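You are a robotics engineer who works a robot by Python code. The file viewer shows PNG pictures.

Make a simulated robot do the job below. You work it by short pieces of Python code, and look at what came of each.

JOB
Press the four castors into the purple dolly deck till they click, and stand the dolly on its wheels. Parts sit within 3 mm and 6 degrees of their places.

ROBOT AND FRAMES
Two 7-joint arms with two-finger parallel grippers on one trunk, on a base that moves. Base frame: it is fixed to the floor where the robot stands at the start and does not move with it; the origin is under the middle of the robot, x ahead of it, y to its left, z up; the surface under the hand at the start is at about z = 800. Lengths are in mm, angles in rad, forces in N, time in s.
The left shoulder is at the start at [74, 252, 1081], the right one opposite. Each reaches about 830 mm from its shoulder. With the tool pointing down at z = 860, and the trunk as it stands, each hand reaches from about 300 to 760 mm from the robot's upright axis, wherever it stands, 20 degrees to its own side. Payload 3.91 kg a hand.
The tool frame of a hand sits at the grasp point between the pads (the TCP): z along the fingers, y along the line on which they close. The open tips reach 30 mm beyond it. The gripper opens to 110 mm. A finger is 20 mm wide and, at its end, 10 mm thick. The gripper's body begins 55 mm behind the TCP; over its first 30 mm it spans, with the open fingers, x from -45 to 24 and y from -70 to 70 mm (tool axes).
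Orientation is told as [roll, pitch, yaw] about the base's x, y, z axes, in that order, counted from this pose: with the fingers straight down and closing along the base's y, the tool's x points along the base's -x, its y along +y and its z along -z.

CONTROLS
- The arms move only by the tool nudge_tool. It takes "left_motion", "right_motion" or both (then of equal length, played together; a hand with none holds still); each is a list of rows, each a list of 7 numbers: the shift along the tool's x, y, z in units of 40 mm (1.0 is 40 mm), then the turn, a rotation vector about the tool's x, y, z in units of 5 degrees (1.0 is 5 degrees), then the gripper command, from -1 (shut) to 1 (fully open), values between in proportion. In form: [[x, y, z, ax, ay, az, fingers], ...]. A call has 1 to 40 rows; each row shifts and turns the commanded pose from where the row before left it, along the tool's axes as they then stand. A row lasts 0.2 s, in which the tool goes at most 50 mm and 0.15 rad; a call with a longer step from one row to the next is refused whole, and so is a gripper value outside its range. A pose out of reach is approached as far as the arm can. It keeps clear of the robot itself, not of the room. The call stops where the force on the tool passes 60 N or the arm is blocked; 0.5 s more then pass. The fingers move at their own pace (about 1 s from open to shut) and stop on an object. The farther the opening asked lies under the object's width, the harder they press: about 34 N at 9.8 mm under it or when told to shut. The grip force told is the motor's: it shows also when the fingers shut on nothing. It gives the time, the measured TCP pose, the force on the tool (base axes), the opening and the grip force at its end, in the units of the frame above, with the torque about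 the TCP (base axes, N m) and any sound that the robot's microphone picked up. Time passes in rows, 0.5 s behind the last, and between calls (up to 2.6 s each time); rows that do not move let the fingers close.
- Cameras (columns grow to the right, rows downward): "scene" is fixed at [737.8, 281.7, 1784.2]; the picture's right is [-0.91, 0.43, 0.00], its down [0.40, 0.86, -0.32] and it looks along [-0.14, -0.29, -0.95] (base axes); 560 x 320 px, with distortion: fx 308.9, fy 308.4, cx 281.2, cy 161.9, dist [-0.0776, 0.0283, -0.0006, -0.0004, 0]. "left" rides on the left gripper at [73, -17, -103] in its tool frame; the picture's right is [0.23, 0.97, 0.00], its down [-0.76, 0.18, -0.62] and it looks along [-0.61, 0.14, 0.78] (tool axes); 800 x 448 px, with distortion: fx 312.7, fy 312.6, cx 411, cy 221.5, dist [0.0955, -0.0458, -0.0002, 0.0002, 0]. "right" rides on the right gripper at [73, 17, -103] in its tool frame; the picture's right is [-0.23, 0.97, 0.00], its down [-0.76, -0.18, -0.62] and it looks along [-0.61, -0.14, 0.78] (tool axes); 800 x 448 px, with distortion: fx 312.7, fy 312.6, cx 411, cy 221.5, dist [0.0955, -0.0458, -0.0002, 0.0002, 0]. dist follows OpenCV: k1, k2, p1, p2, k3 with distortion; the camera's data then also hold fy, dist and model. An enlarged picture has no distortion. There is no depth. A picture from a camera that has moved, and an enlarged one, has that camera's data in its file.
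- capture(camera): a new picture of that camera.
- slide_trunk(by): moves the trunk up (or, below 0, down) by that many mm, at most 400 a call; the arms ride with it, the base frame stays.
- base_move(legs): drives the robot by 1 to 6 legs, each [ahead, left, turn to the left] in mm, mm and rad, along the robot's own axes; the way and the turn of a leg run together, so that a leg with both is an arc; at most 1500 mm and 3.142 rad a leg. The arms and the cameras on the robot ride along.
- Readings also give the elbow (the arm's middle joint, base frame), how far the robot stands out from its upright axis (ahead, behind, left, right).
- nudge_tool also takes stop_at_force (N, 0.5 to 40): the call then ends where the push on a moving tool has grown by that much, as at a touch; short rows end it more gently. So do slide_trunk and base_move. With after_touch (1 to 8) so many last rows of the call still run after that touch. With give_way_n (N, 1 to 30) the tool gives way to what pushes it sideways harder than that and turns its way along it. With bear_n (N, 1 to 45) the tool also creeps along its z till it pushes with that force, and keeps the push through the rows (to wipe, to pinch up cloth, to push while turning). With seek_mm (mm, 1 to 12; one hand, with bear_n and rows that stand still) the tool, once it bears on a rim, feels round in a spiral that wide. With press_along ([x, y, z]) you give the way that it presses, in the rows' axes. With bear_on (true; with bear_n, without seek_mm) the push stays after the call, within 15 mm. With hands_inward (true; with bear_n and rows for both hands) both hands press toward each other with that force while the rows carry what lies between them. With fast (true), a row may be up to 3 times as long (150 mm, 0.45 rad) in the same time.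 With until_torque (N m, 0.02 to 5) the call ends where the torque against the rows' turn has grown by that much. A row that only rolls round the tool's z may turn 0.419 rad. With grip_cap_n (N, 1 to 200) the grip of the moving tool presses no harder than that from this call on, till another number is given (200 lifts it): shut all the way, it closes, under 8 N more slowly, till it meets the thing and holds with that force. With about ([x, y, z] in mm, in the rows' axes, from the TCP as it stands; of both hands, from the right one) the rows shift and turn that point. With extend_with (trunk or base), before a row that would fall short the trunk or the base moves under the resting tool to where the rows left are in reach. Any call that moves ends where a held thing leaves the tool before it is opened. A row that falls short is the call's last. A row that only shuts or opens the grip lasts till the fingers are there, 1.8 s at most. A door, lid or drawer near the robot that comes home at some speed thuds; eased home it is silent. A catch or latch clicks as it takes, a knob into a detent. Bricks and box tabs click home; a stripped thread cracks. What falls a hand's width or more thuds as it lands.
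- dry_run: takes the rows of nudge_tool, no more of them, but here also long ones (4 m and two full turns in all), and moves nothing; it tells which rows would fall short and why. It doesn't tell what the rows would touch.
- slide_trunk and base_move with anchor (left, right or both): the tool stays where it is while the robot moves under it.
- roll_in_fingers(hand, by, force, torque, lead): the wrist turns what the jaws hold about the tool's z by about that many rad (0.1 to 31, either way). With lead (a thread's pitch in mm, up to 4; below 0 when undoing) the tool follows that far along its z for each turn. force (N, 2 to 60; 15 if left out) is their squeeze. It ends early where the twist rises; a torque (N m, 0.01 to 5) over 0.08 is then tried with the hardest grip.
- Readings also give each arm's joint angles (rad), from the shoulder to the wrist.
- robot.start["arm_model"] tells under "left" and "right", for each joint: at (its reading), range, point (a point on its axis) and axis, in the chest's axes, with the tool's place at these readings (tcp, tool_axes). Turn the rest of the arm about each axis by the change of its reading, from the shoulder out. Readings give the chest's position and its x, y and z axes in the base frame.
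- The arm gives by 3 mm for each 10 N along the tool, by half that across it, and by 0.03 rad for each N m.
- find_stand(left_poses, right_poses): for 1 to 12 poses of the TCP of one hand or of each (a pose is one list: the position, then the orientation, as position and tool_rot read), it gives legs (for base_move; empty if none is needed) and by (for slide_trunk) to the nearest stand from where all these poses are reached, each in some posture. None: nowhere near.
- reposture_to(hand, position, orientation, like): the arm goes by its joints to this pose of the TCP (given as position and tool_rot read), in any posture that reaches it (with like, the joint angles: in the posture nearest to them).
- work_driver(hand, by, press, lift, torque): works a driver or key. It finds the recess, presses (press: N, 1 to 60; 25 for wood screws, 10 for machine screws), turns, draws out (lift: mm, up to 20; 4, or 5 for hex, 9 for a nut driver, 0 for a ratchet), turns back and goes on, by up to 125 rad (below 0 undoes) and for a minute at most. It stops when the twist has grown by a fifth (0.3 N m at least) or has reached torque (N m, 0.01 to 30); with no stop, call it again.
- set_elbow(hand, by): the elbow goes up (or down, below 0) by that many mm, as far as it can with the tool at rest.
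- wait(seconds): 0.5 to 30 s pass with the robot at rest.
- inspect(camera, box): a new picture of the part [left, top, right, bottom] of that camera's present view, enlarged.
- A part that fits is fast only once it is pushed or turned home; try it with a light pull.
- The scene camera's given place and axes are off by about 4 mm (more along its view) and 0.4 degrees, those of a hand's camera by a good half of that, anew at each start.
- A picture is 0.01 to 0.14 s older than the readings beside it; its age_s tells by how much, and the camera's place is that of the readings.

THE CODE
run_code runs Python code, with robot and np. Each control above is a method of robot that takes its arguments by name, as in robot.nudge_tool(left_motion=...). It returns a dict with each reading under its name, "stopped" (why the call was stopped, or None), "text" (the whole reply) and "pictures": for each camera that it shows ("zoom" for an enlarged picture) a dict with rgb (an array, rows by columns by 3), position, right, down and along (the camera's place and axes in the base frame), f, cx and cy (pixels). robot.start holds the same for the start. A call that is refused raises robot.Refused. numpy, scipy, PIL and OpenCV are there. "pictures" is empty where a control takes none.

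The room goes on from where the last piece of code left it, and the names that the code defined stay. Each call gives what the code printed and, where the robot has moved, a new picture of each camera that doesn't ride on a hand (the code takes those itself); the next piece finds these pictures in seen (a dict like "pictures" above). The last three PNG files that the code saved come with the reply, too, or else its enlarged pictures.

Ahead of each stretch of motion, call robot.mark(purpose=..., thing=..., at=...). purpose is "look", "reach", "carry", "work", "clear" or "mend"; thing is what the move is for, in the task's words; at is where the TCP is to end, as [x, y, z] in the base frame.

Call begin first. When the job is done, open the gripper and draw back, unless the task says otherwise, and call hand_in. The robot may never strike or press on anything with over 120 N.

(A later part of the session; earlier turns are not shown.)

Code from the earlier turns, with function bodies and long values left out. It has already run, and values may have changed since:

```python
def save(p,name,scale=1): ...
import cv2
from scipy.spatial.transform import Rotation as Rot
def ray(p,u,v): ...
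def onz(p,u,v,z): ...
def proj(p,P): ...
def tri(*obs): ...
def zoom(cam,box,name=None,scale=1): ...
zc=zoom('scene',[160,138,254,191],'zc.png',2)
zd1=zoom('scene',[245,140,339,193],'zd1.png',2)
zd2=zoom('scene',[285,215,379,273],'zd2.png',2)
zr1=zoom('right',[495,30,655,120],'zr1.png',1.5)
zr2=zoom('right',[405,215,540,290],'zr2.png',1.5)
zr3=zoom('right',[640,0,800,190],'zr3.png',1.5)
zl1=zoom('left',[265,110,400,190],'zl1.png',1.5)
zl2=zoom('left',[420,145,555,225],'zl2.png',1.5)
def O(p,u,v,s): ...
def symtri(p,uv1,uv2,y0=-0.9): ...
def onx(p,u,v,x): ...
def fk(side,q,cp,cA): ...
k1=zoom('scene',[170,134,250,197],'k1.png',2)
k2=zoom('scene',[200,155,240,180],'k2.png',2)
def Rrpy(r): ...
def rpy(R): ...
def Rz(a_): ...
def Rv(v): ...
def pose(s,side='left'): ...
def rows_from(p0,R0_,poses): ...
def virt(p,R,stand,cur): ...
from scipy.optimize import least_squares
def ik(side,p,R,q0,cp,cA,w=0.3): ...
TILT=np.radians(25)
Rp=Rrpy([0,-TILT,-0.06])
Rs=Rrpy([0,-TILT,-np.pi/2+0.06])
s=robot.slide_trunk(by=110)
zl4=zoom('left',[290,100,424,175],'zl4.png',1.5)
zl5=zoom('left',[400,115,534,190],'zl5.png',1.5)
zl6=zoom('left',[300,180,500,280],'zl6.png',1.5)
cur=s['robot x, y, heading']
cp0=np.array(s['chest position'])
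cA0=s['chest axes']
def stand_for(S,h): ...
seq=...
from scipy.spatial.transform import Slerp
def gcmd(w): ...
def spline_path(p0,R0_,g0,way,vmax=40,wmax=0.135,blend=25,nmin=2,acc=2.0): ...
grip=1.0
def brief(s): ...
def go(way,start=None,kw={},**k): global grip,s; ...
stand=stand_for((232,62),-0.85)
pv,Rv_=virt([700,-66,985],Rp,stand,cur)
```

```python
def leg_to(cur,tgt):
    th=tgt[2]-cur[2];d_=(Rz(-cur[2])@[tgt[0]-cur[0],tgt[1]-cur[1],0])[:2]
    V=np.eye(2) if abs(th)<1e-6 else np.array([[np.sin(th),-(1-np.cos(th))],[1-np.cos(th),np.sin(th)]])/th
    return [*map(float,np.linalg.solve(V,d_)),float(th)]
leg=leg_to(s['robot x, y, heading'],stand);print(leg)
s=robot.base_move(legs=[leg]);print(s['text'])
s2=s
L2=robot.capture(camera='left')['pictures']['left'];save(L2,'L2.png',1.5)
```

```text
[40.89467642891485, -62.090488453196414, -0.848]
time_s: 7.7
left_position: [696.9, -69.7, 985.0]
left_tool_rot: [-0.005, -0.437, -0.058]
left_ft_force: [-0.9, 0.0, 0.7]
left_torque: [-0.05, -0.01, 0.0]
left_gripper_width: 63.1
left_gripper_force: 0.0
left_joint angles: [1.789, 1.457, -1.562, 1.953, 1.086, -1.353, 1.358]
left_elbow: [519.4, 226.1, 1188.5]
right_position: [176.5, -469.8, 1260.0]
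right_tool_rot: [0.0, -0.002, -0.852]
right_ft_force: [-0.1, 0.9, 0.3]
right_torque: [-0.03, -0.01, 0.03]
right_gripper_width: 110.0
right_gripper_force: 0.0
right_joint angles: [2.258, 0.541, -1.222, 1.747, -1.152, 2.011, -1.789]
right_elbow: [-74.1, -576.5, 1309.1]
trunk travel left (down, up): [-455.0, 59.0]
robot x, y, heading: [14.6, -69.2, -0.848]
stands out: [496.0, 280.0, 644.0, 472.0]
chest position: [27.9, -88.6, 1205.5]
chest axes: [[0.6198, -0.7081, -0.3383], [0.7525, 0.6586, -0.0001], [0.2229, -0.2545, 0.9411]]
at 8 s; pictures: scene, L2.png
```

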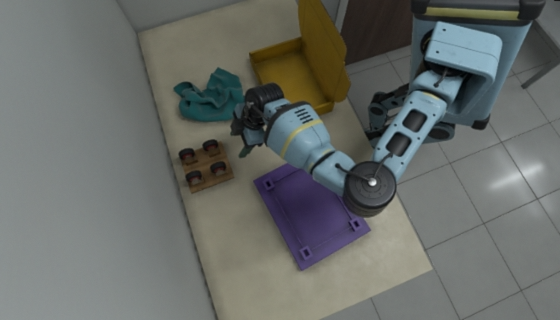

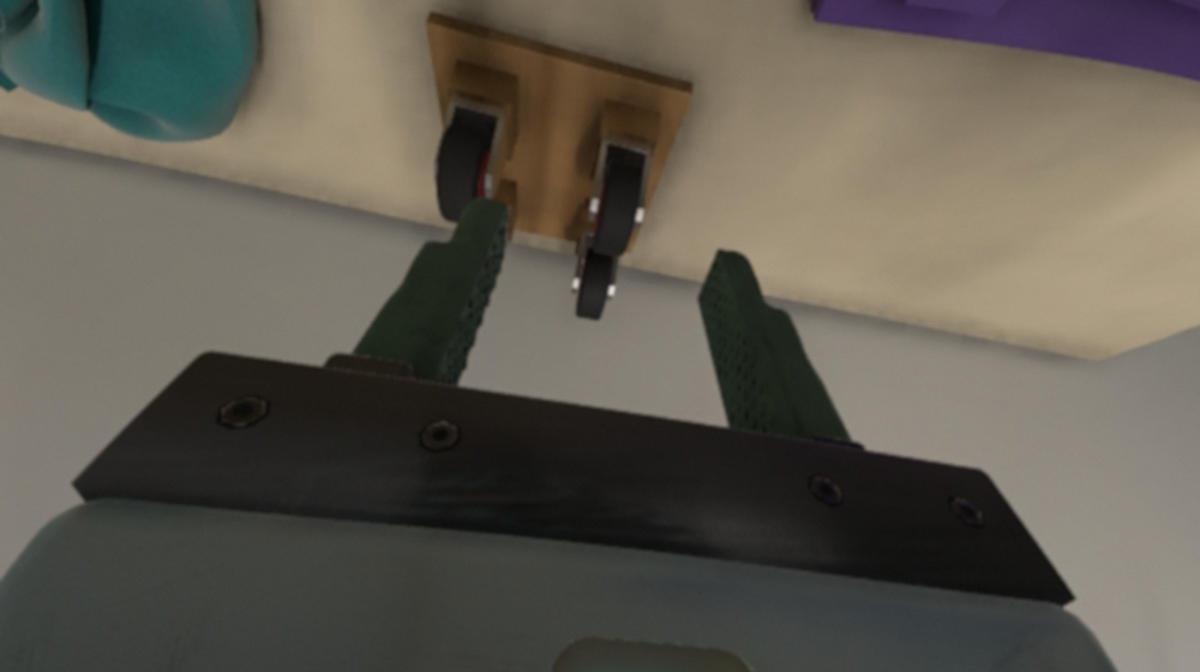

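```python
m1=zoom('left',[270,0,480,118],'m1.png',1.5)
m2=zoom('left',[310,85,530,220],'m2.png',1.5)
m3=zoom('scene',[195,105,289,195],'m3.png',2)
print(L2['position'],L2['along'])
```

```text
[ 587.4  -78.3 1046.6] [ 0.888  0.083 -0.453]
at 8 s; pictures: m1.png, m2.png, m3.png
```

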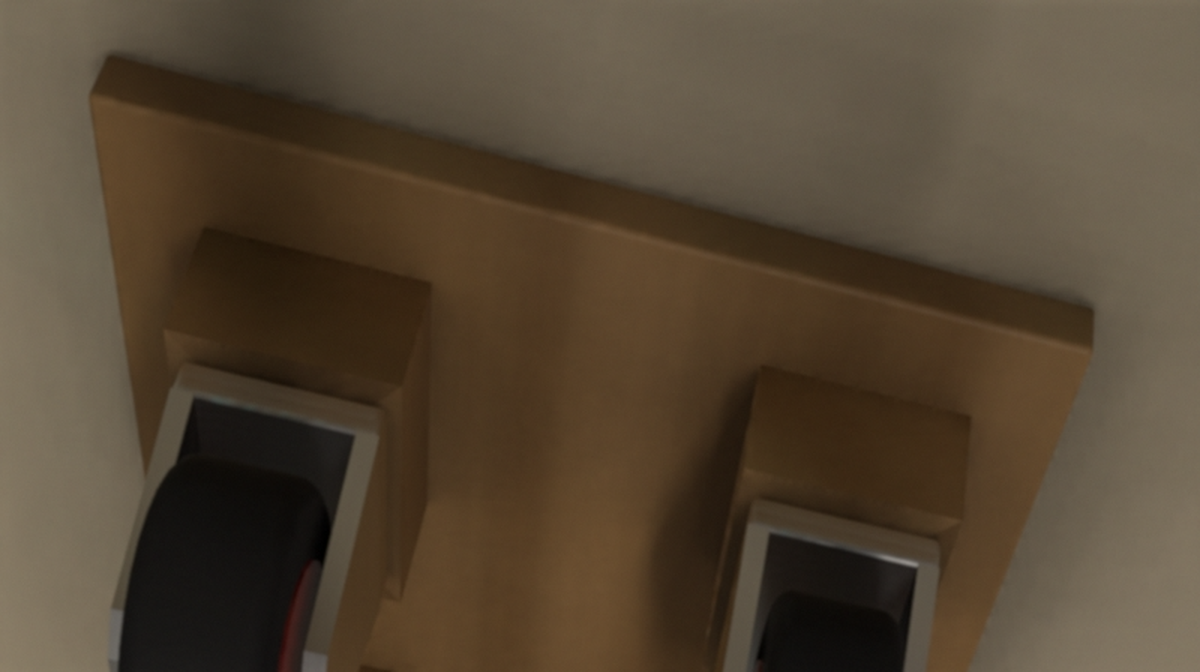

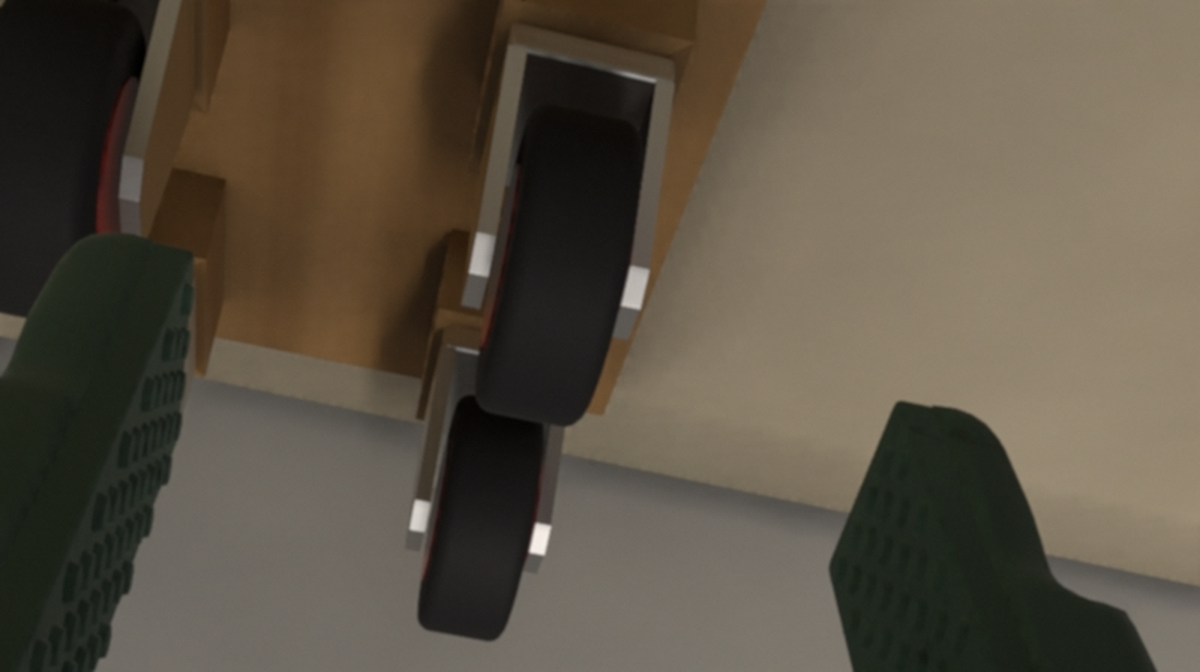

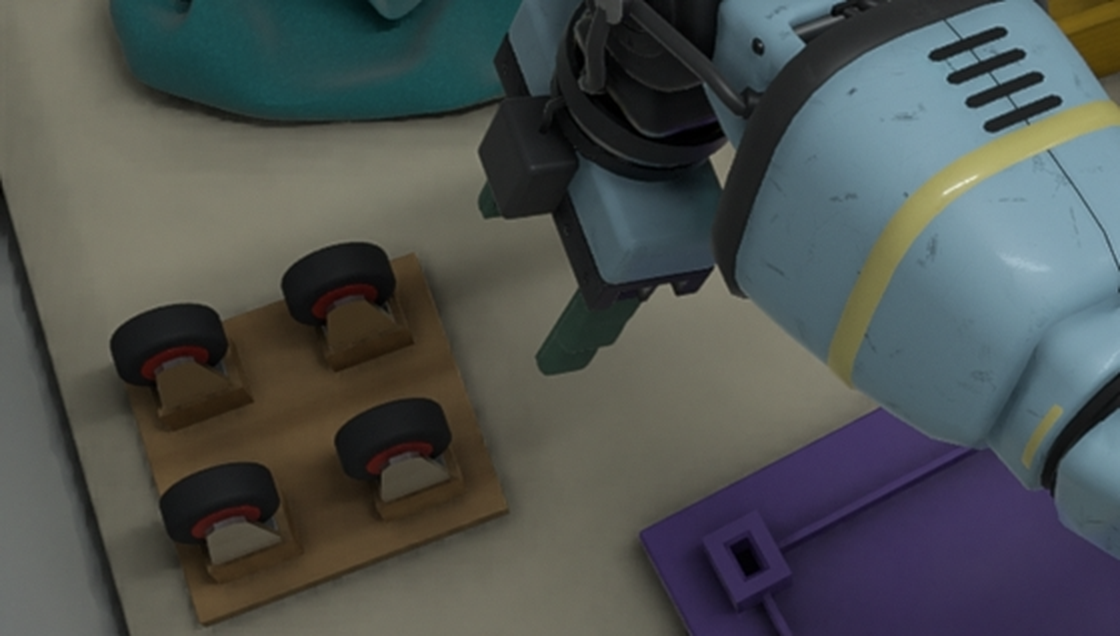

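```python
PR=dict( # name:(init,sigma)
 dx=(574,50),dy=(154,50),dyaw=(0.06,.3),ax=(87.5,20),ay=(120,20),bx=(14,3),by=(17,3),zs=(42,10),zp=(20,5),zt=(800,4),Dx=(125,20),Dy=(160,20),cx_=(7,3),cy_=(10,3),
 hx=(829,50),hy=(-112,50),hyaw=(-0.06,.3),Hx=(70,10),Hy=(70,10),zh=(10,3),sp=(40,5),kx=(19.5,3),ky=(16,3),zk=(33,8),
 px=(17,3),py=(14,3),ft=(38,10),fx=(3,3),fw=(9.5,2),fz=(30,0.7),fy=(0,1))
for c in ('scene','left','right'):
    for k in range(3):
        PR[f'{c}_t{k}']=(0,(3 if k<2 else 6) if c=='scene' else 1.8);PR[f'{c}_r{k}']=(0,0.006 if c=='scene' else 0.0035)
for i in (1,2,3,4): PR[f'c{i}x']=(0,0.7);PR[f'c{i}y']=(0,0.7)
SG=dict(A=(-1,-1),B=(-1,1),C=(1,-1),D=(1,1));CG={1:(-1,-1),2:(1,-1),3:(-1,1),4:(1,1)}
cs=lambda c:(-1 if c[0]=='n' else 1,-1 if c[1]=='l' else 1)
def deckpt(v,x,y,z): return np.array([v['dx'],v['dy'],v['zt']])+Rz(v['dyaw'])@[x,y,z]
def holdpt(v,x,y,z): return np.array([v['hx'],v['hy'],v['zt']])+Rz(v['hyaw'])@[x,y,z]
def model(v,key):
    t=key[0]
    if t in('boss','bossb','cham'):
        a_,b_=SG[key[1]];c1,c2=cs(key[2]);ex,ey=(v['cx_'],v['cy_']) if t=='cham' else (v['bx'],v['by'])
        return deckpt(v,a_*v['ax']+c1*ex,b_*v['ay']+c2*ey,v['zp'] if t=='bossb' else v['zs'])
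    if t in('deck','deckb'):
        c1,c2=cs(key[1]);e_=0.6 if t=='deck' else 0;return deckpt(v,c1*(v['Dx']-e_),c2*(v['Dy']-e_),v['zp']-e_ if t=='deck' else 0)
    if t in('hold','holdb'):
        c1,c2=cs(key[1]);return holdpt(v,c1*v['Hx'],c2*v['Hy'],v['zh'] if t=='hold' else 0)
    if t in('blk','blkb'):
        a_,b_=CG[key[1]];c1,c2=cs(key[2]);return holdpt(v,a_*v['sp']+c1*v['kx'],b_*v['sp']+c2*v['ky'],v['zk'] if t=='blk' else v['zh'])
    if t in('plate','ftop'):
        i=key[1];a_,b_=CG[i];c1,c2=cs(key[2])
        return holdpt(v,a_*v['sp']+v[f'c{i}x']+c1*(v['px'] if t=='plate' else v['fx']),b_*v['sp']+v[f'c{i}y']+c2*v['py'],v['zk']+(0 if t=='plate' else v['ft']))
    if t=='tip':
        _,st_,sx,sy=key;p,R=pose(st_);return p+R@[sx*v['fw'],sy*(st_['left_gripper_width']/2+v['fy']),v['fz']]
OBS=[]
def add(cam,view,p,sc,lst,sig=2.0):
    for key,u,v_ in lst: OBS.append((cam,view,key,O(p,u,v_,sc),sig/sc))
    if cam!='scene':
        for k in range(3): PR[f'{view}_t{k}']=(0,0.4);PR[f'{view}_r{k}']=(0,0.0015)
def quad(t,n,uv): return [((t,n,c),*x) for c,x in zip(('nl','nh','fh','fl'),uv) if x]
add('scene','S',zd1,2,quad('boss','A',[(862,152),(925,255),(836,302),(773,198)])+quad('boss','C',[(297,448),(355,556),(261,606),(203,496)])+[(('deck','nl'),880,80),(('deck','fl'),96,488)])
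add('scene','S',zd2,2,quad('boss','B',[(823,25),(887,127),(805,176),(741,70)])+quad('boss','D',[(291,326),(354,436),(268,488),(205,377)])+[(('deck','nh'),975,170),(('deck','fh'),228,603)])
add('scene','S',zc,2,[(('hold','nl'),733,36),(('hold','nh'),891,462),(('holdb','nh'),892,471),(('blkb',1,'nh'),732,187),(('blk',1,'nh'),721,161),(('blkb',1,'fh'),601,237),(('blkb',2,'nh'),463,286),(('blk',2,'nh'),448,261),(('blkb',2,'fh'),329,335),(('blkb',4,'fh'),406,591),(('blkb',4,'nh'),546,539),(('plate',4,'fh'),397,558),(('plate',4,'nh'),511,515)])
add('scene','S',k1,2,[(('hold','fh'),368,596)])
add('scene','S',k2,2,[(('plate',3,'fh'),481,533),(('plate',3,'nh'),716,445),(('blk',3,'nh'),759,452),(('blkb',3,'nh'),780,497),(('blkb',3,'fh'),488,608),(('hold','nh'),926,553),(('holdb','nh'),933,573)],3)
add('right','R0',zr1,1.5,quad('boss','A',[(391,383),(608,319),(606,493),(397,550)])+quad('bossb','A',[(349,349),(557,287),0,0])+quad('cham','A',[(435,416),(564,378),(564,461),(436,498)])+[(('deckb','nl'),169,221)])
add('right','R0',zr3,1.5,quad('boss','B',[(781,69),(908,33),0,(750,166)])+quad('boss','D',[(613,560),(709,537),0,(597,615)]))
add('right','R0',zr2,1.5,[(('hold','nl'),241,303),(('hold','nh'),902,218),(('holdb','nh'),891,192),(('holdb','nl'),238,274)]+quad('blkb',3,[(684,299),(836,281),0,0])+quad('blk',3,[(703,373),(858,354),0,0])+quad('blkb',1,[(311,346),(459,328),0,0])+quad('blk',1,[(318,419),(471,401),0,0])+quad('plate',1,[(332,433),(463,417),0,0])+quad('plate',3,[(716,387),(849,371),0,0]))
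add('left','L0',zl1,1.5,quad('boss','A',[(298,405),(535,439),(535,600),0])+quad('bossb','A',[(336,339),(563,373),0,0])+quad('cham','A',[(346,459),(487,479),(489,555),(349,537)])+[(('deckb','nl'),210,118)])
add('left','L0',zl2,1.5,quad('boss','B',[(595,348),(802,377),(741,519),(541,492)])+quad('bossb','B',[(571,276),(769,304),0,0])+[(('deckb','nh'),921,141)])
add('left','L1',zl4,1.5,quad('boss','A',[(238,215),(444,247),(441,402),0])+quad('bossb','A',[(265,169),(465,199),0,0])+quad('cham','A',[(279,265),(402,284),(401,357),(280,340)]))
add('left','L1',zl5,1.5,quad('boss','B',[(654,301),(839,328),(791,466),(611,441)])+quad('bossb','B',[(637,249),(815,276),0,0])+[(('deckb','nh'),953,133)])
add('left','L1',zl6,1.5,quad('boss','C',[(110,256),(225,269),(221,343),0])+quad('boss','D',[(877,355),(979,367),0,(858,417)])+[(('deck','fl'),59,324),(('deck','fh'),995,437)])
add('left','L2',m1,1.5,[(('holdb','nl'),110,55),(('hold','nl'),90,95),(('holdb','nh'),1094,309),(('hold','nh'),1093,351)]+quad('blkb',1,[(205,228),(432,283),0,0])+quad('blk',1,[(164,330),(401,386),0,0])+quad('blkb',3,[(762,365),(972,416),0,0])+quad('blk',3,[(744,468),(962,520),0,0])+quad('plate',1,[(183,362),(381,409),0,0])+quad('plate',3,[(754,498),(939,541),0,0]))
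add('left','L2',m2,1.5,quad('ftop',3,[(467,273),(642,310),(630,340),(461,304)])+quad('ftop',4,[(409,531),(547,556),(540,573),(405,547)])+quad('blkb',2,[0,(226,179),0,0])+quad('blk',2,[0,(207,260),(203,376),0])+[(('hold','fh'),604,414),(('plate',4,'nl'),443,328)])
add('left','L2',m2,1.5,[(('tip',s2,1,1),897,401),(('tip',s2,-1,1),829,565),(('tip',s2,1,-1),194,251)],6)
def corr(p,cam,v,view=None):
    C=np.array([p['right'],p['down'],p['along']]).T
    t=np.array([v[f'{cam}_t{k}']+v.get(f'{view}_t{k}',0) for k in range(3)]);r_=np.array([v[f'{cam}_r{k}']+v.get(f'{view}_r{k}',0) for k in range(3)])
    C2=C@cv2.Rodrigues(r_)[0];q=dict(p);q['position']=np.array(p['position'])+C@t;q['right'],q['down'],q['along']=C2.T;return q
def BA(show=True):
    names=list(PR);x0=np.array([PR[n][0] for n in names],float);sg=np.array([PR[n][1] for n in names],float)
    def f(x):
        v=dict(zip(names,x0+x*sg));out=[x];cache={}
        for cam,view,key,(p,u,w),sig in OBS:
            if id(p) not in cache: cache[id(p)]=corr(p,cam,v,view)
            out.append((proj(cache[id(p)],model(v,key))-[u,w])/sig)
        return np.concatenate(out)
    r_=least_squares(f,np.zeros(len(names)),loss='soft_l1',f_scale=2)
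    v=dict(zip(names,x0+r_.x*sg));sd=dict(zip(names,np.sqrt(np.diag(np.linalg.inv(r_.jac.T@r_.jac)))*sg))
    res=r_.fun[len(names):].reshape(-1,2);print('rms',np.sqrt((res**2).mean()))
    for o,e_ in zip(OBS,res):
        if np.abs(e_).max()>2.5: print('  big',o[1],[k for k in o[2] if not isinstance(k,dict)],e_)
    if show: print('; '.join(f'{n}={v[n]:.4f}±{sd[n]:.4f}' if ('_r' in n or 'yaw' in n) else f'{n}={v[n]:.1f}±{sd[n]:.1f}' for n in names))
    return v
V=BA()
```

```text
rms 0.6070273040864811
dx=572.3±1.0; dy=157.2±0.7; dyaw=0.0626±0.0015; ax=88.1±0.2; ay=120.0±0.3; bx=14.0±0.1; by=16.9±0.1; zs=41.5±0.4; zp=20.0±0.5; zt=801.4±1.3; Dx=125.1±0.3; Dy=159.7±0.4; cx_=6.7±0.1; cy_=10.2±0.1; hx=828.0±1.4; hy=-108.1±0.5; hyaw=-0.0577±0.0021; Hx=75.0±0.3; Hy=69.6±0.2; zh=9.3±0.3; sp=40.0±0.1; kx=20.0±0.1; ky=15.9±0.1; zk=31.5±0.3; px=15.7±0.2; py=13.9±0.1; ft=43.7±0.3; fx=3.8±0.2; fw=9.6±0.4; fz=29.9±0.7; fy=0.8±0.4; scene_t0=-0.8±2.2; scene_r0=-0.0012±0.0023; scene_t1=1.5±2.3; scene_r1=0.0031±0.0023; scene_t2=-4.2±1.6; scene_r2=-0.0048±0.0015; left_t0=0.9±0.6; left_r0=-0.0024±0.0018; left_t1=-0.2±0.6; left_r1=0.0007±0.0018; left_t2=0.7±1.1; left_r2=0.0036±0.0015; right_t0=1.1±1.0; right_r0=0.0055±0.0021; right_t1=-0.7±1.1; right_r1=0.0031±0.0019; right_t2=1.6±1.2; right_r2=-0.0010±0.0019; c1x=0.1±0.3; c1y=-0.2±0.2; c2x=0.0±0.7; c2y=0.0±0.7; c3x=0.2±0.2; c3y=-0.1±0.2; c4x=0.4±0.3; c4y=-0.1±0.2; R0_t0=0.1±0.4; R0_r0=0.0008±0.0015; R0_t1=-0.0±0.4; R0_r1=0.0005±0.0014; R0_t2=0.1±0.4; R0_r2=-0.0002±0.0014; L0_t0=0.1±0.4; L0_r0=0.0004±0.0012; L0_t1=-0.1±0.4; L0_r1=0.0009±0.0012; L0_t2=0.1±0.3; L0_r2=0.0012±0.0011; L1_t0=-0.0±0.4; L1_r0=-0.0002±0.0011; L1_t1=-0.1±0.4; L1_r1=0.0000±0.0011; L1_t2=-0.0±0.3; L1_r2=-0.0008±0.0011; L2_t0=0.0±0.4; L2_r0=-0.0007±0.0013; L2_t1=0.2±0.4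; L2_r1=-0.0008±0.0014; L2_t2=-0.0±0.4; L2_r2=0.0003±0.0013
at 8 s; pictures: none, as the robot has not moved
```

```python
HC,LB=22.0,15.0
Rp=Rrpy([0,-TILT,V['hyaw']])
def cbase(i,v=None):
    v=v or V;a_,b_=CG[i];return holdpt(v,a_*v['sp']+v[f'c{i}x'],b_*v['sp']+v[f'c{i}y'],v['zk'])
def sock(n,v=None):
    v=v or V;a_,b_=SG[n];return deckpt(v,a_*v['ax'],b_*v['ay'],v['zs'])
def gpos(base,R): return base+[0,0,HC]-LB*R[:,2]
G=gpos(cbase(3),Rp);print(G,rpy(Rp))
robot.mark(purpose='reach',thing='first castor',at=G.tolist())
go([(G-60*Rp[:,2],Rp,gcmd(46)),(G,Rp,gcmd(46))],vmax=[35,22])
s3=s
n1=zoom('left',[290,90,540,230],'n1.png',1.5)
n2=zoom('scene',[180,130,274,190],'n2.png',2)
```

```text
[784.226 -65.541 868.491] [-0.    -0.436 -0.058]
7 rows
t 9.4 stop: None | p [783.9, -66.0, 870.0] rot [-0.005, -0.431, -0.06] F [-0.4, 0.0, -0.1] T [-0.01, -0.02, 0.0] w 45.2 0.1 q [1.581, 1.272, -1.616, 1.478, 1.068, -1.0, 1.213] el [539.6, 177.5, 1152.9]
    left joints allow a turn about the tool's z of : [4.189, -1.745]
at 9 s; pictures: scene, n1.png, n2.png
```

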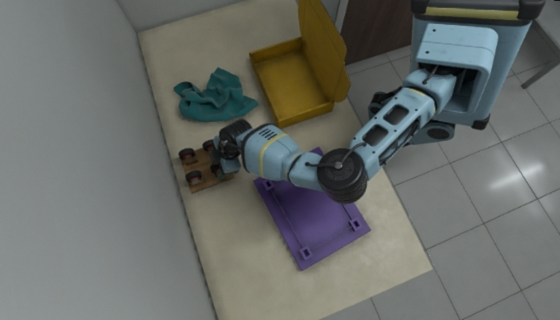

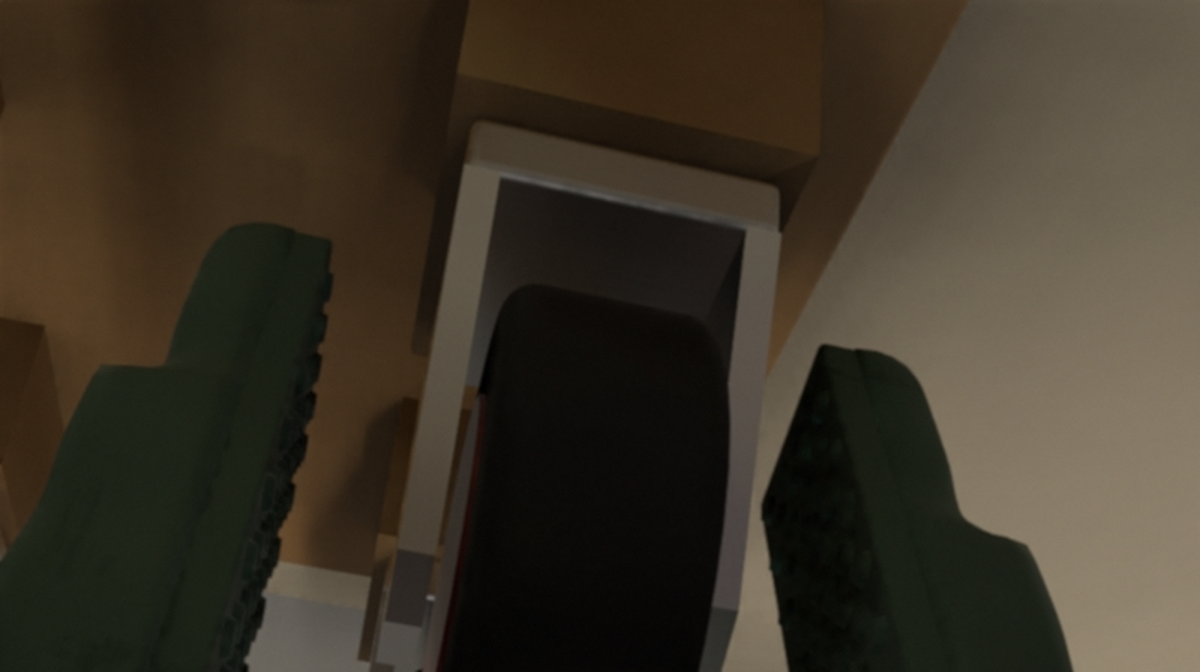

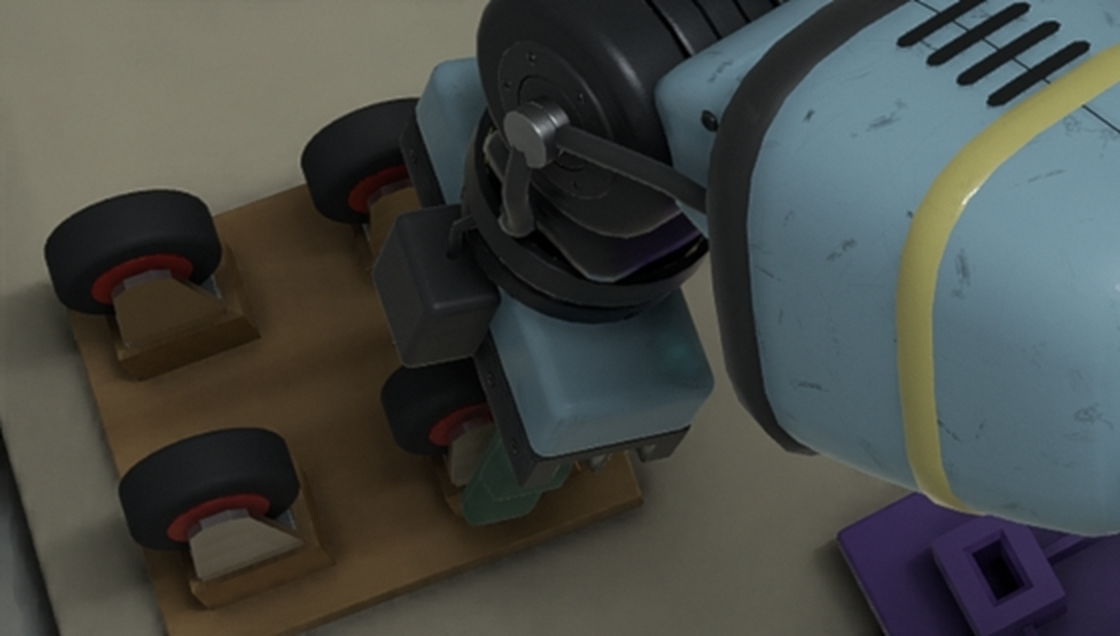

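```python
add('left','L3',n1,1.5,quad('blk',3,[(457,73),(819,156),0,(413,352)])+quad('plate',3,[(472,119),(780,186),0,0])+quad('ftop',3,[(385,622),0,0,0])+quad('blkb',4,[(403,398),0,0,0])+quad('blk',4,[(378,533),0,0,0])+quad('blkb',2,[0,(45,325),0,0]),3)
add('left','L3',n1,1.5,[(('tip',s3,1,1),821,344),(('tip',s3,-1,1),761,514),(('tip',s3,1,-1),332,239)],6)
V=BA()
p,R=pose(s);print('castor base in tool',R.T@(cbase(3)-p), gpos(cbase(3),Rp))
```

```text
rms 0.601273827515735
dx=573.1±1.0; dy=158.0±0.6; dyaw=0.0623±0.0014; ax=88.3±0.2; ay=120.2±0.2; bx=14.0±0.1; by=16.9±0.1; zs=41.7±0.4; zp=20.1±0.5; zt=800.0±1.1; Dx=125.4±0.3; Dy=160.1±0.3; cx_=6.7±0.1; cy_=10.2±0.1; hx=829.2±1.3; hy=-108.0±0.3; hyaw=-0.0579±0.0018; Hx=75.1±0.2; Hy=69.8±0.2; zh=9.3±0.3; sp=40.2±0.1; kx=20.0±0.1; ky=16.0±0.1; zk=31.5±0.3; px=15.7±0.2; py=14.0±0.1; ft=43.9±0.3; fx=3.8±0.2; fw=9.8±0.3; fz=30.0±0.7; fy=0.7±0.3; scene_t0=-1.1±2.2; scene_r0=-0.0016±0.0024; scene_t1=2.2±2.4; scene_r1=0.0029±0.0023; scene_t2=-5.1±1.4; scene_r2=-0.0045±0.0014; left_t0=1.3±0.5; left_r0=-0.0018±0.0015; left_t1=0.3±0.6; left_r1=0.0009±0.0015; left_t2=1.3±1.2; left_r2=0.0040±0.0015; right_t0=1.4±0.9; right_r0=0.0058±0.0022; right_t1=-0.6±1.1; right_r1=0.0028±0.0019; right_t2=2.0±1.2; right_r2=-0.0008±0.0019; c1x=0.1±0.3; c1y=-0.2±0.2; c2x=0.0±0.7; c2y=-0.0±0.7; c3x=0.3±0.2; c3y=-0.1±0.1; c4x=0.4±0.3; c4y=-0.1±0.2; R0_t0=0.1±0.4; R0_r0=0.0009±0.0015; R0_t1=-0.0±0.4; R0_r1=0.0005±0.0014; R0_t2=0.1±0.4; R0_r2=-0.0001±0.0014; L0_t0=0.1±0.4; L0_r0=0.0009±0.0012; L0_t1=-0.2±0.4; L0_r1=0.0010±0.0012; L0_t2=0.1±0.3; L0_r2=0.0013±0.0011; L1_t0=-0.0±0.4; L1_r0=0.0000±0.0011; L1_t1=-0.1±0.4; L1_r1=0.0001±0.0011; L1_t2=-0.1±0.3; L1_r2=-0.0008±0.0011; L2_t0=-0.2±0.3; L2_r0=0.0000±0.0012; L2_t1=-0.2±0.4; L2_r1=-0.0010±0.0012; L2_t2=0.1±0.3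; L2_r2=0.0003±0.0012; L3_t0=0.2±0.3; L3_r0=-0.0013±0.0015; L3_t1=0.8±0.4; L3_r1=0.0001±0.0013; L3_t2=-0.1±0.4; L3_r2=-0.0000±0.0014
castor base in tool [ 9.024  0.975 38.202] [785.368 -65.317 867.112]
at 9 s; pictures: none, as the robot has not moved
```

```python
G=gpos(cbase(3),Rp)+[0,0.5,0]
p,R=pose(s)
s=robot.nudge_tool(left_motion=rows_from(p,R,[(G,Rp,gcmd(36)),(G,Rp,-1)]));grip=-1;brief(s)
s4=s;n3=zoom('left',[290,90,540,230],'n3.png',1.5)
robot.mark(purpose='carry',thing='first castor',at=gpos(sock('A'),Rs).tolist())
p,R=pose(s)
go([(p+[0,0,58],R,-1)],vmax=22)
s5=s;n4=zoom('left',[290,50,540,190],'n4.png',1.5)
n5=zoom('scene',[180,130,274,190],'n5.png',2)
```

```text
t 10.2 stop: None | p [785.9, -64.4, 866.0] rot [0.001, -0.446, -0.058] F [0.7, 0.9, 3.1] T [0.03, 0.02, 0.01] w 27.5 33.8 q [1.573, 1.269, -1.618, 1.473, 1.049, -0.993, 1.229] el [543.4, 176.3, 1155.3]
    left joints allow a turn about the tool's z of : [4.363, -1.745]
5 rows
t 11.6 stop: None | p [788.7, -64.2, 925.2] rot [0.002, -0.443, -0.058] F [-0.2, -0.3, -1.0] T [-0.03, 0.03, -0.01] w 27.5 33.7 q [1.691, 1.319, -1.604, 1.538, 1.103, -1.115, 1.168] el [536.1, 188.5, 1173.3]
    left joints allow a turn about the tool's z of : [4.189, -1.745]
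at 12 s; pictures: scene, n3.png, n4.png, n5.png
```

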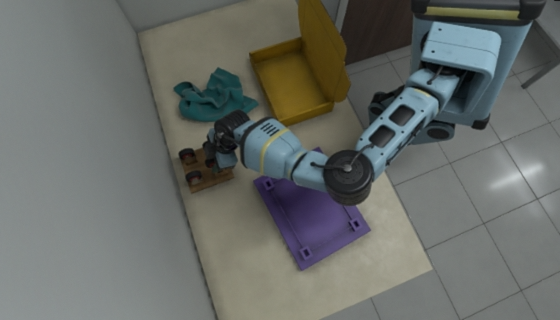

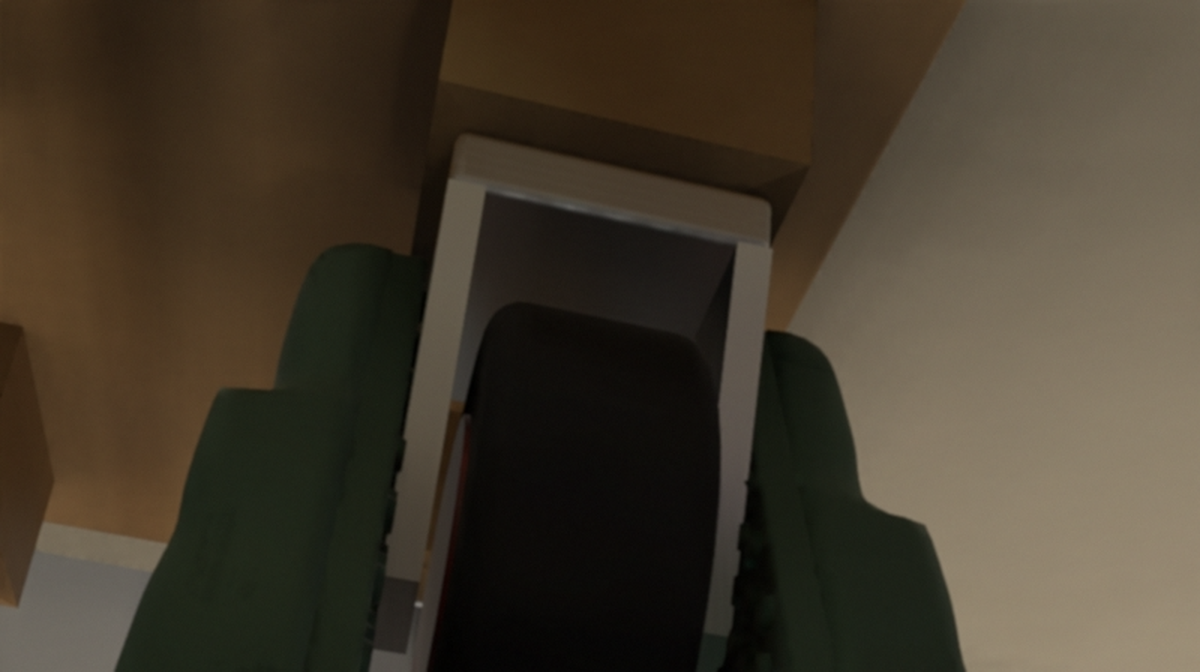

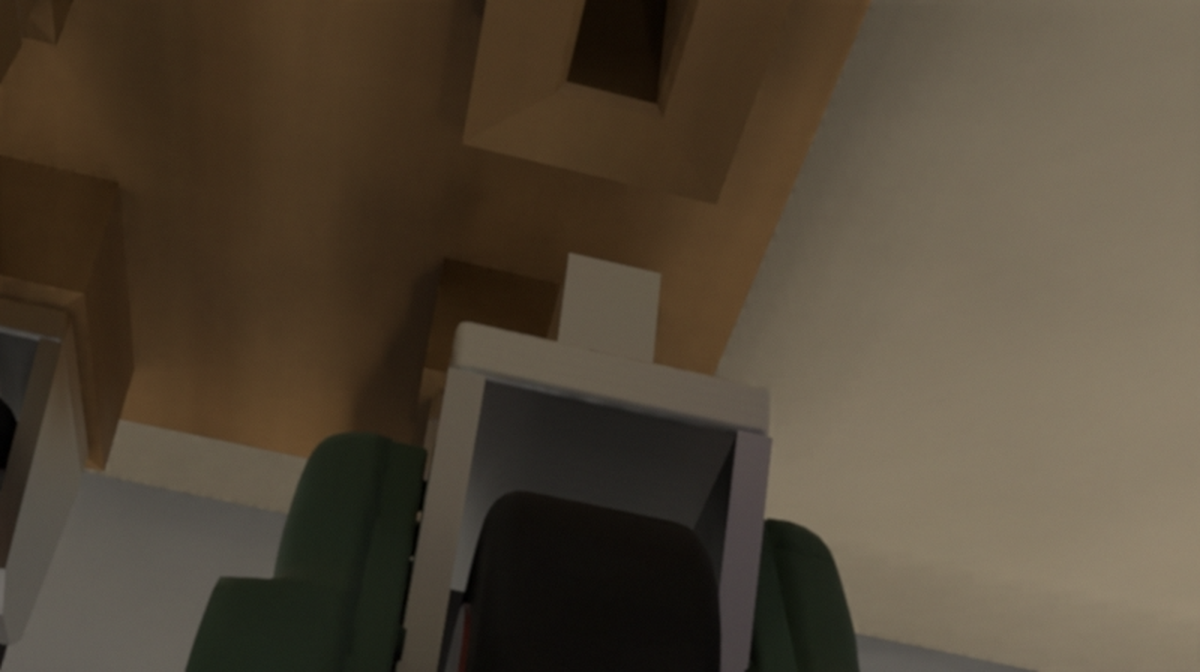

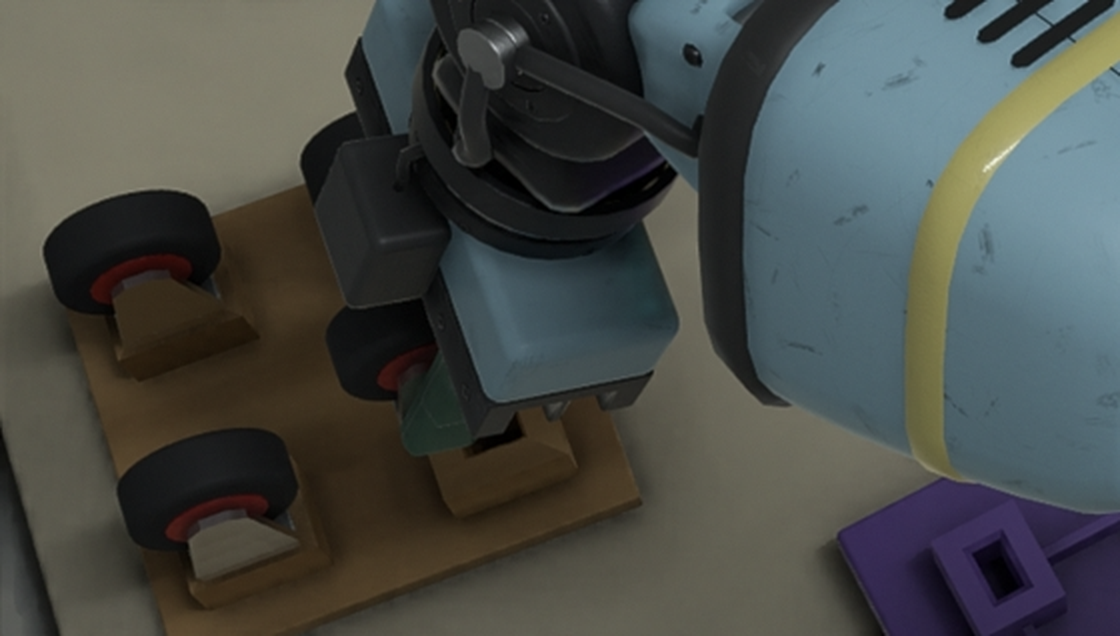

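```python
p4,R4=pose(s4)
cb_t=R4.T@(cbase(3)-p4);Rc_t=R4.T@Rz(V['hyaw'])   # castor base point and axes in the tool frame
print(cb_t)
def cast_frame(s_): 
    p,R=pose(s_);return p+R@cb_t,R@Rc_t
def in_cast(pic,s_,u,v_,sc,axis,val):
    o,d_=ray(corr(pic,'left',V),*O(pic,u,v_,sc)[1:]);c,Rc=cast_frame(s_);o=Rc.T@(o-c);d_=Rc.T@d_
    return o+d_*(val-o[axis])/d_[axis]
for uv in ((569,252),(662,273)): print('stem',in_cast(n4,s5,*uv,1.5,0,-8))
for uv in ((458,319),(770,389)): print('plate',in_cast(n4,s5,*uv,1.5,2,0))
for uv in ((457,130),(771,201)): print('plate0',in_cast(n3,s4,*uv,1.5,2,0))
for uv in ((439,79),(810,166)): print('blk0',in_cast(n3,s4,*uv,1.5,2,0))
def tool_for(base,Rc):
    R=Rc@Rc_t.T;return base-R@cb_t,R
Rsock=Rz(V['dyaw']-np.pi/2)
pa,Ra=tool_for(sock('A')+[0,0,34],Rsock);print(pa,rpy(Ra))
p,R=pose(s)
go([(pa+[25,-8,14],Rz(0.1)@Ra,-1),(pa,Ra,-1)],vmax=[35,15])
s6=s;n6=zoom('left',[290,30,540,170],'n6.png',1.5)
n7=zoom('scene',[270,125,364,185],'n7.png',2)
```

```text
[ 9.587 -0.978 33.637]
stem [ -8.     -4.293 -19.392]
stem [ -8.      4.893 -19.482]
plate [-16.523 -13.63    0.   ]
plate [-16.529  13.797   0.   ]
plate0 [-16.054 -14.01    0.   ]
plate0 [-15.894  14.147  -0.   ]
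blk0 [-21.295 -16.211   0.   ]
blk0 [-20.956  15.976   0.   ]
[493.011  38.419 910.135] [ 0.001 -0.446 -1.509]
14 rows
t 14.7 stop: None | p [488.6, 37.7, 908.0] rot [0.002, -0.446, -1.509] F [-1.1, 0.3, -0.8] T [-0.02, -0.01, 0.0] w 27.5 33.7 q [1.485, 2.07, -1.791, 2.412, 1.419, -0.597, -0.374] el [378.9, 356.9, 1246.6]
    left joints allow a turn about the tool's z of : [2.618, -3.316]
at 15 s; pictures: scene, n6.png, n7.png
```

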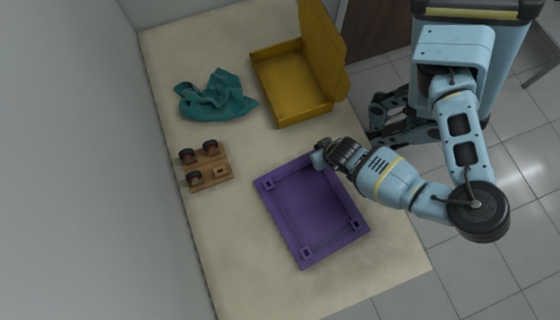

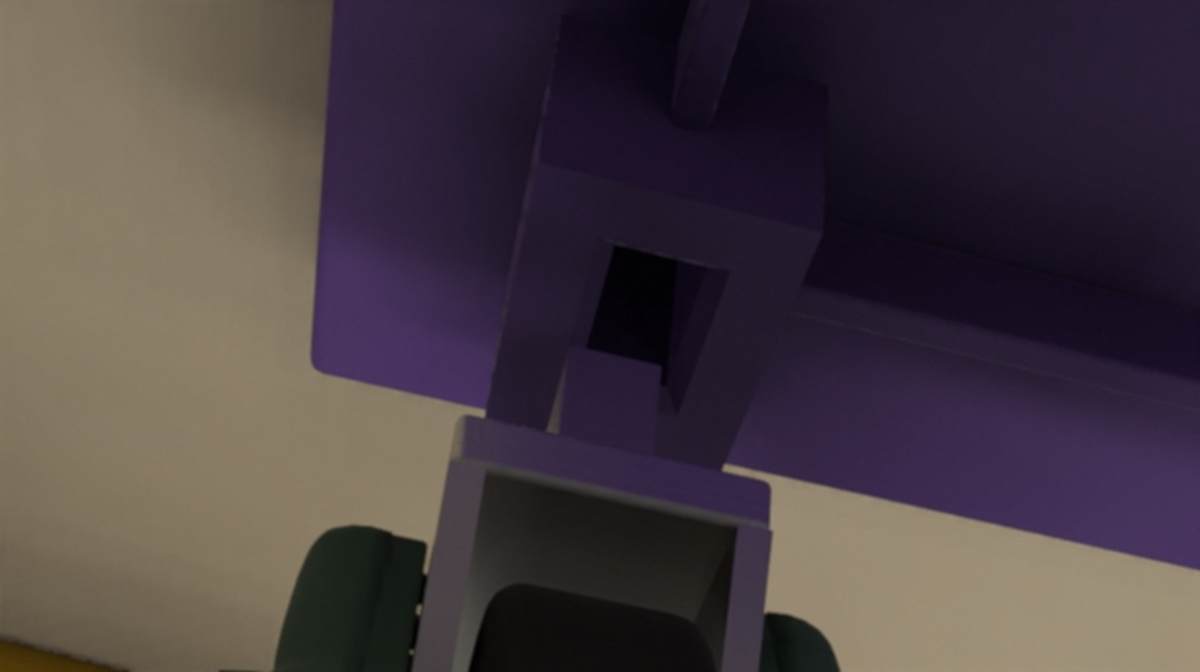

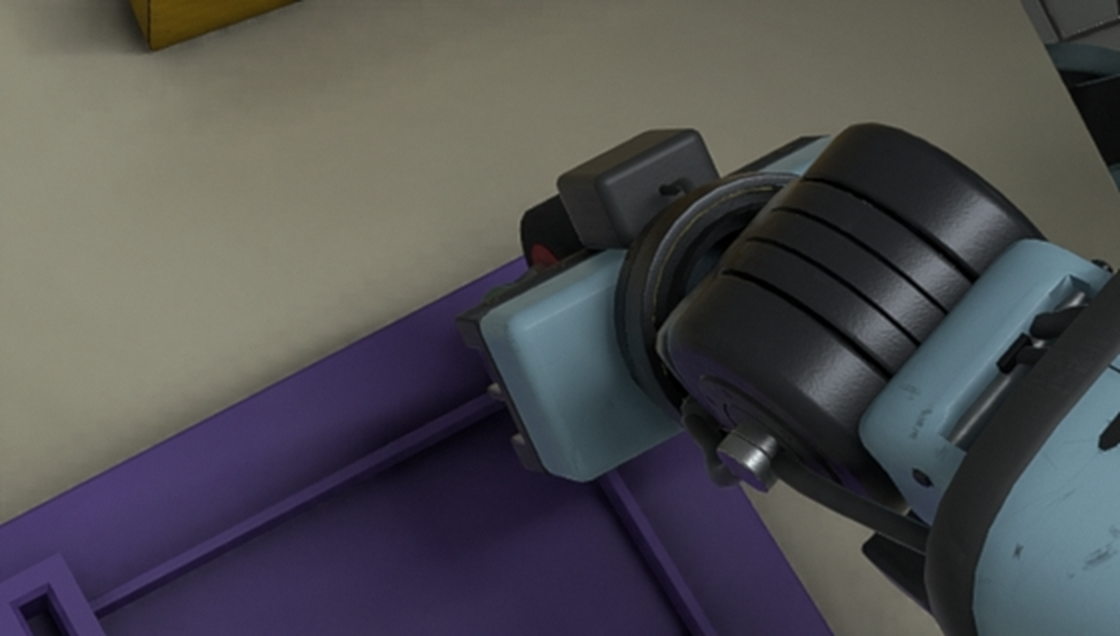

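```python
add('left','L6',n6,1.5,quad('boss','A',[0,(539,163),(822,232),0])+quad('bossb','A',[0,(563,14),(827,86),0])+quad('cham','A',[0,(601,239),(729,270),(676,412)])+[(('deck','nl'),312,368)],3)
V=BA()
c,Rc=cast_frame(s);print('socket',sock('A'),'castor',c,'rel',Rc.T@(sock('A')-c))
zz=(Rc.T@(sock('A')-c))[2]
for uv in ((539,163),(822,232),(601,239),(729,270),(676,412)): print(in_cast(n6,s6,*uv,1.5,2,zz))
for uv in ((569,346),(662,367)): print('stem',in_cast(n6,s6,*uv,1.5,0,-8))
print(s['text'])
```

```text
rms 0.595041235585841
dx=573.0±0.4; dy=158.0±0.4; dyaw=0.0623±0.0013; ax=88.3±0.2; ay=120.3±0.2; bx=14.0±0.1; by=16.9±0.1; zs=41.6±0.4; zp=19.9±0.4; zt=799.9±0.8; Dx=125.4±0.3; Dy=160.1±0.3; cx_=6.7±0.1; cy_=10.2±0.1; hx=829.2±0.7; hy=-108.0±0.3; hyaw=-0.0578±0.0018; Hx=75.2±0.2; Hy=69.8±0.2; zh=9.3±0.3; sp=40.2±0.1; kx=20.0±0.1; ky=16.0±0.1; zk=31.5±0.3; px=15.7±0.2; py=14.0±0.1; ft=43.9±0.3; fx=3.8±0.2; fw=9.8±0.3; fz=30.0±0.7; fy=0.7±0.3; scene_t0=-1.0±2.2; scene_r0=-0.0016±0.0024; scene_t1=2.2±2.4; scene_r1=0.0028±0.0022; scene_t2=-5.3±1.2; scene_r2=-0.0045±0.0013; left_t0=1.3±0.4; left_r0=-0.0018±0.0014; left_t1=0.3±0.6; left_r1=0.0010±0.0015; left_t2=1.2±0.6; left_r2=0.0039±0.0014; right_t0=1.3±0.8; right_r0=0.0057±0.0021; right_t1=-0.8±1.1; right_r1=0.0029±0.0018; right_t2=1.9±0.9; right_r2=-0.0008±0.0019; c1x=0.1±0.3; c1y=-0.2±0.2; c2x=0.0±0.7; c2y=0.0±0.7; c3x=0.3±0.2; c3y=-0.1±0.1; c4x=0.4±0.3; c4y=-0.1±0.2; R0_t0=0.1±0.4; R0_r0=0.0008±0.0015; R0_t1=-0.0±0.4; R0_r1=0.0005±0.0014; R0_t2=0.1±0.4; R0_r2=-0.0001±0.0014; L0_t0=0.1±0.4; L0_r0=0.0012±0.0012; L0_t1=-0.3±0.4; L0_r1=0.0010±0.0012; L0_t2=0.2±0.3; L0_r2=0.0014±0.0011; L1_t0=-0.0±0.4; L1_r0=0.0002±0.0011; L1_t1=-0.1±0.4; L1_r1=0.0000±0.0011; L1_t2=-0.1±0.3; L1_r2=-0.0007±0.0011; L2_t0=-0.2±0.3; L2_r0=0.0000±0.0012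; L2_t1=-0.2±0.3; L2_r1=-0.0011±0.0012; L2_t2=0.1±0.3; L2_r2=0.0003±0.0012; L3_t0=0.2±0.3; L3_r0=-0.0013±0.0015; L3_t1=0.8±0.4; L3_r1=0.0000±0.0013; L3_t2=-0.1±0.4; L3_r2=0.0000±0.0014; L6_t0=0.0±0.4; L6_r0=-0.0005±0.0015; L6_t1=0.1±0.4; L6_r1=0.0001±0.0014; L6_t2=-0.1±0.4; L6_r2=-0.0002±0.0015
socket [492.348  32.499 841.56 ] castor [488.053  31.793 873.516] rel [ -0.437   4.302 -31.961]
[-17.346  -9.707 -31.961]
[-17.501  18.185 -31.961]
[-10.701  -2.247 -31.961]
[-10.715  10.883 -31.961]
[  9.298  10.757 -31.961]
stem [ -8.     -3.709 -19.768]
stem [ -8.      5.563 -19.846]
time_s: 14.7
left_position: [488.6, 37.7, 908.0]
left_tool_rot: [0.002, -0.446, -1.509]
left_ft_force: [-1.1, 0.3, -0.8]
left_torque: [-0.02, -0.01, 0.0]
left_gripper_width: 27.5
left_gripper_force: 33.7
left_joint angles: [1.485, 2.07, -1.791, 2.412, 1.419, -0.597, -0.374]
left_elbow: [378.9, 356.9, 1246.6]
right_position: [176.1, -470.0, 1261.2]
right_tool_rot: [0.0, -0.002, -0.852]
right_ft_force: [-0.2, 0.6, 0.2]
right_torque: [-0.01, 0.01, 0.01]
right_gripper_width: 110.0
right_gripper_force: 0.1
right_joint angles: [2.262, 0.541, -1.222, 1.747, -1.152, 2.012, -1.787]
right_elbow: [-74.8, -577.4, 1307.1]
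left joints allow a turn about the tool's z of: [2.618, -3.316]
trunk travel left (down, up): [-455.0, 59.0]
robot x, y, heading: [14.6, -69.4, -0.848]
stands out: [454.0, 280.0, 624.0, 472.0]
chest position: [29.4, -89.3, 1204.0]
chest axes: [[0.619, -0.7078, -0.3403], [0.7527, 0.6583, 0.0], [0.2241, -0.2562, 0.9403]]
at 15 s; pictures: none, as the robot has not moved
```

```python
print([(n['cx'],n['cy'],n['f']) for n in (n3,n4,n6)])
p,R=pose(s)
go([(p+Rc@[-0.5,3.4,-9.5],R,-1)],vmax=8)
s7=s;n8=zoom('left',[290,50,540,190],'n8.png',1.5)
c,Rc=cast_frame(s);print('rel',Rc.T@(sock('A')-c))
def bright(p,name,sc=1.5,gam=0.6):
    im=(255*(np.asarray(p['rgb'])/255.)**gam).astype(np.uint8);save({'rgb':im},name,sc)
bright(n8,'n8.png')
```

```text
[(387.4, 420.4, 1014.4), (387.4, 546.5, 1015.4), (387.4, 608.9, 1016.5)]
3 rows
t 15.6 stop: None | p [494.3, 37.3, 896.5] rot [-0.002, -0.444, -1.507] F [0.3, 0.9, -0.4] T [0.01, 0.03, 0.05] w 27.5 34.4 q [1.478, 2.04, -1.81, 2.381, 1.405, -0.574, -0.37] el [387.8, 351.4, 1242.5]
    left joints allow a turn about the tool's z of : [2.618, -3.491]
rel [ -1.082  -1.155 -20.454]
at 16 s; pictures: scene, n8.png
```

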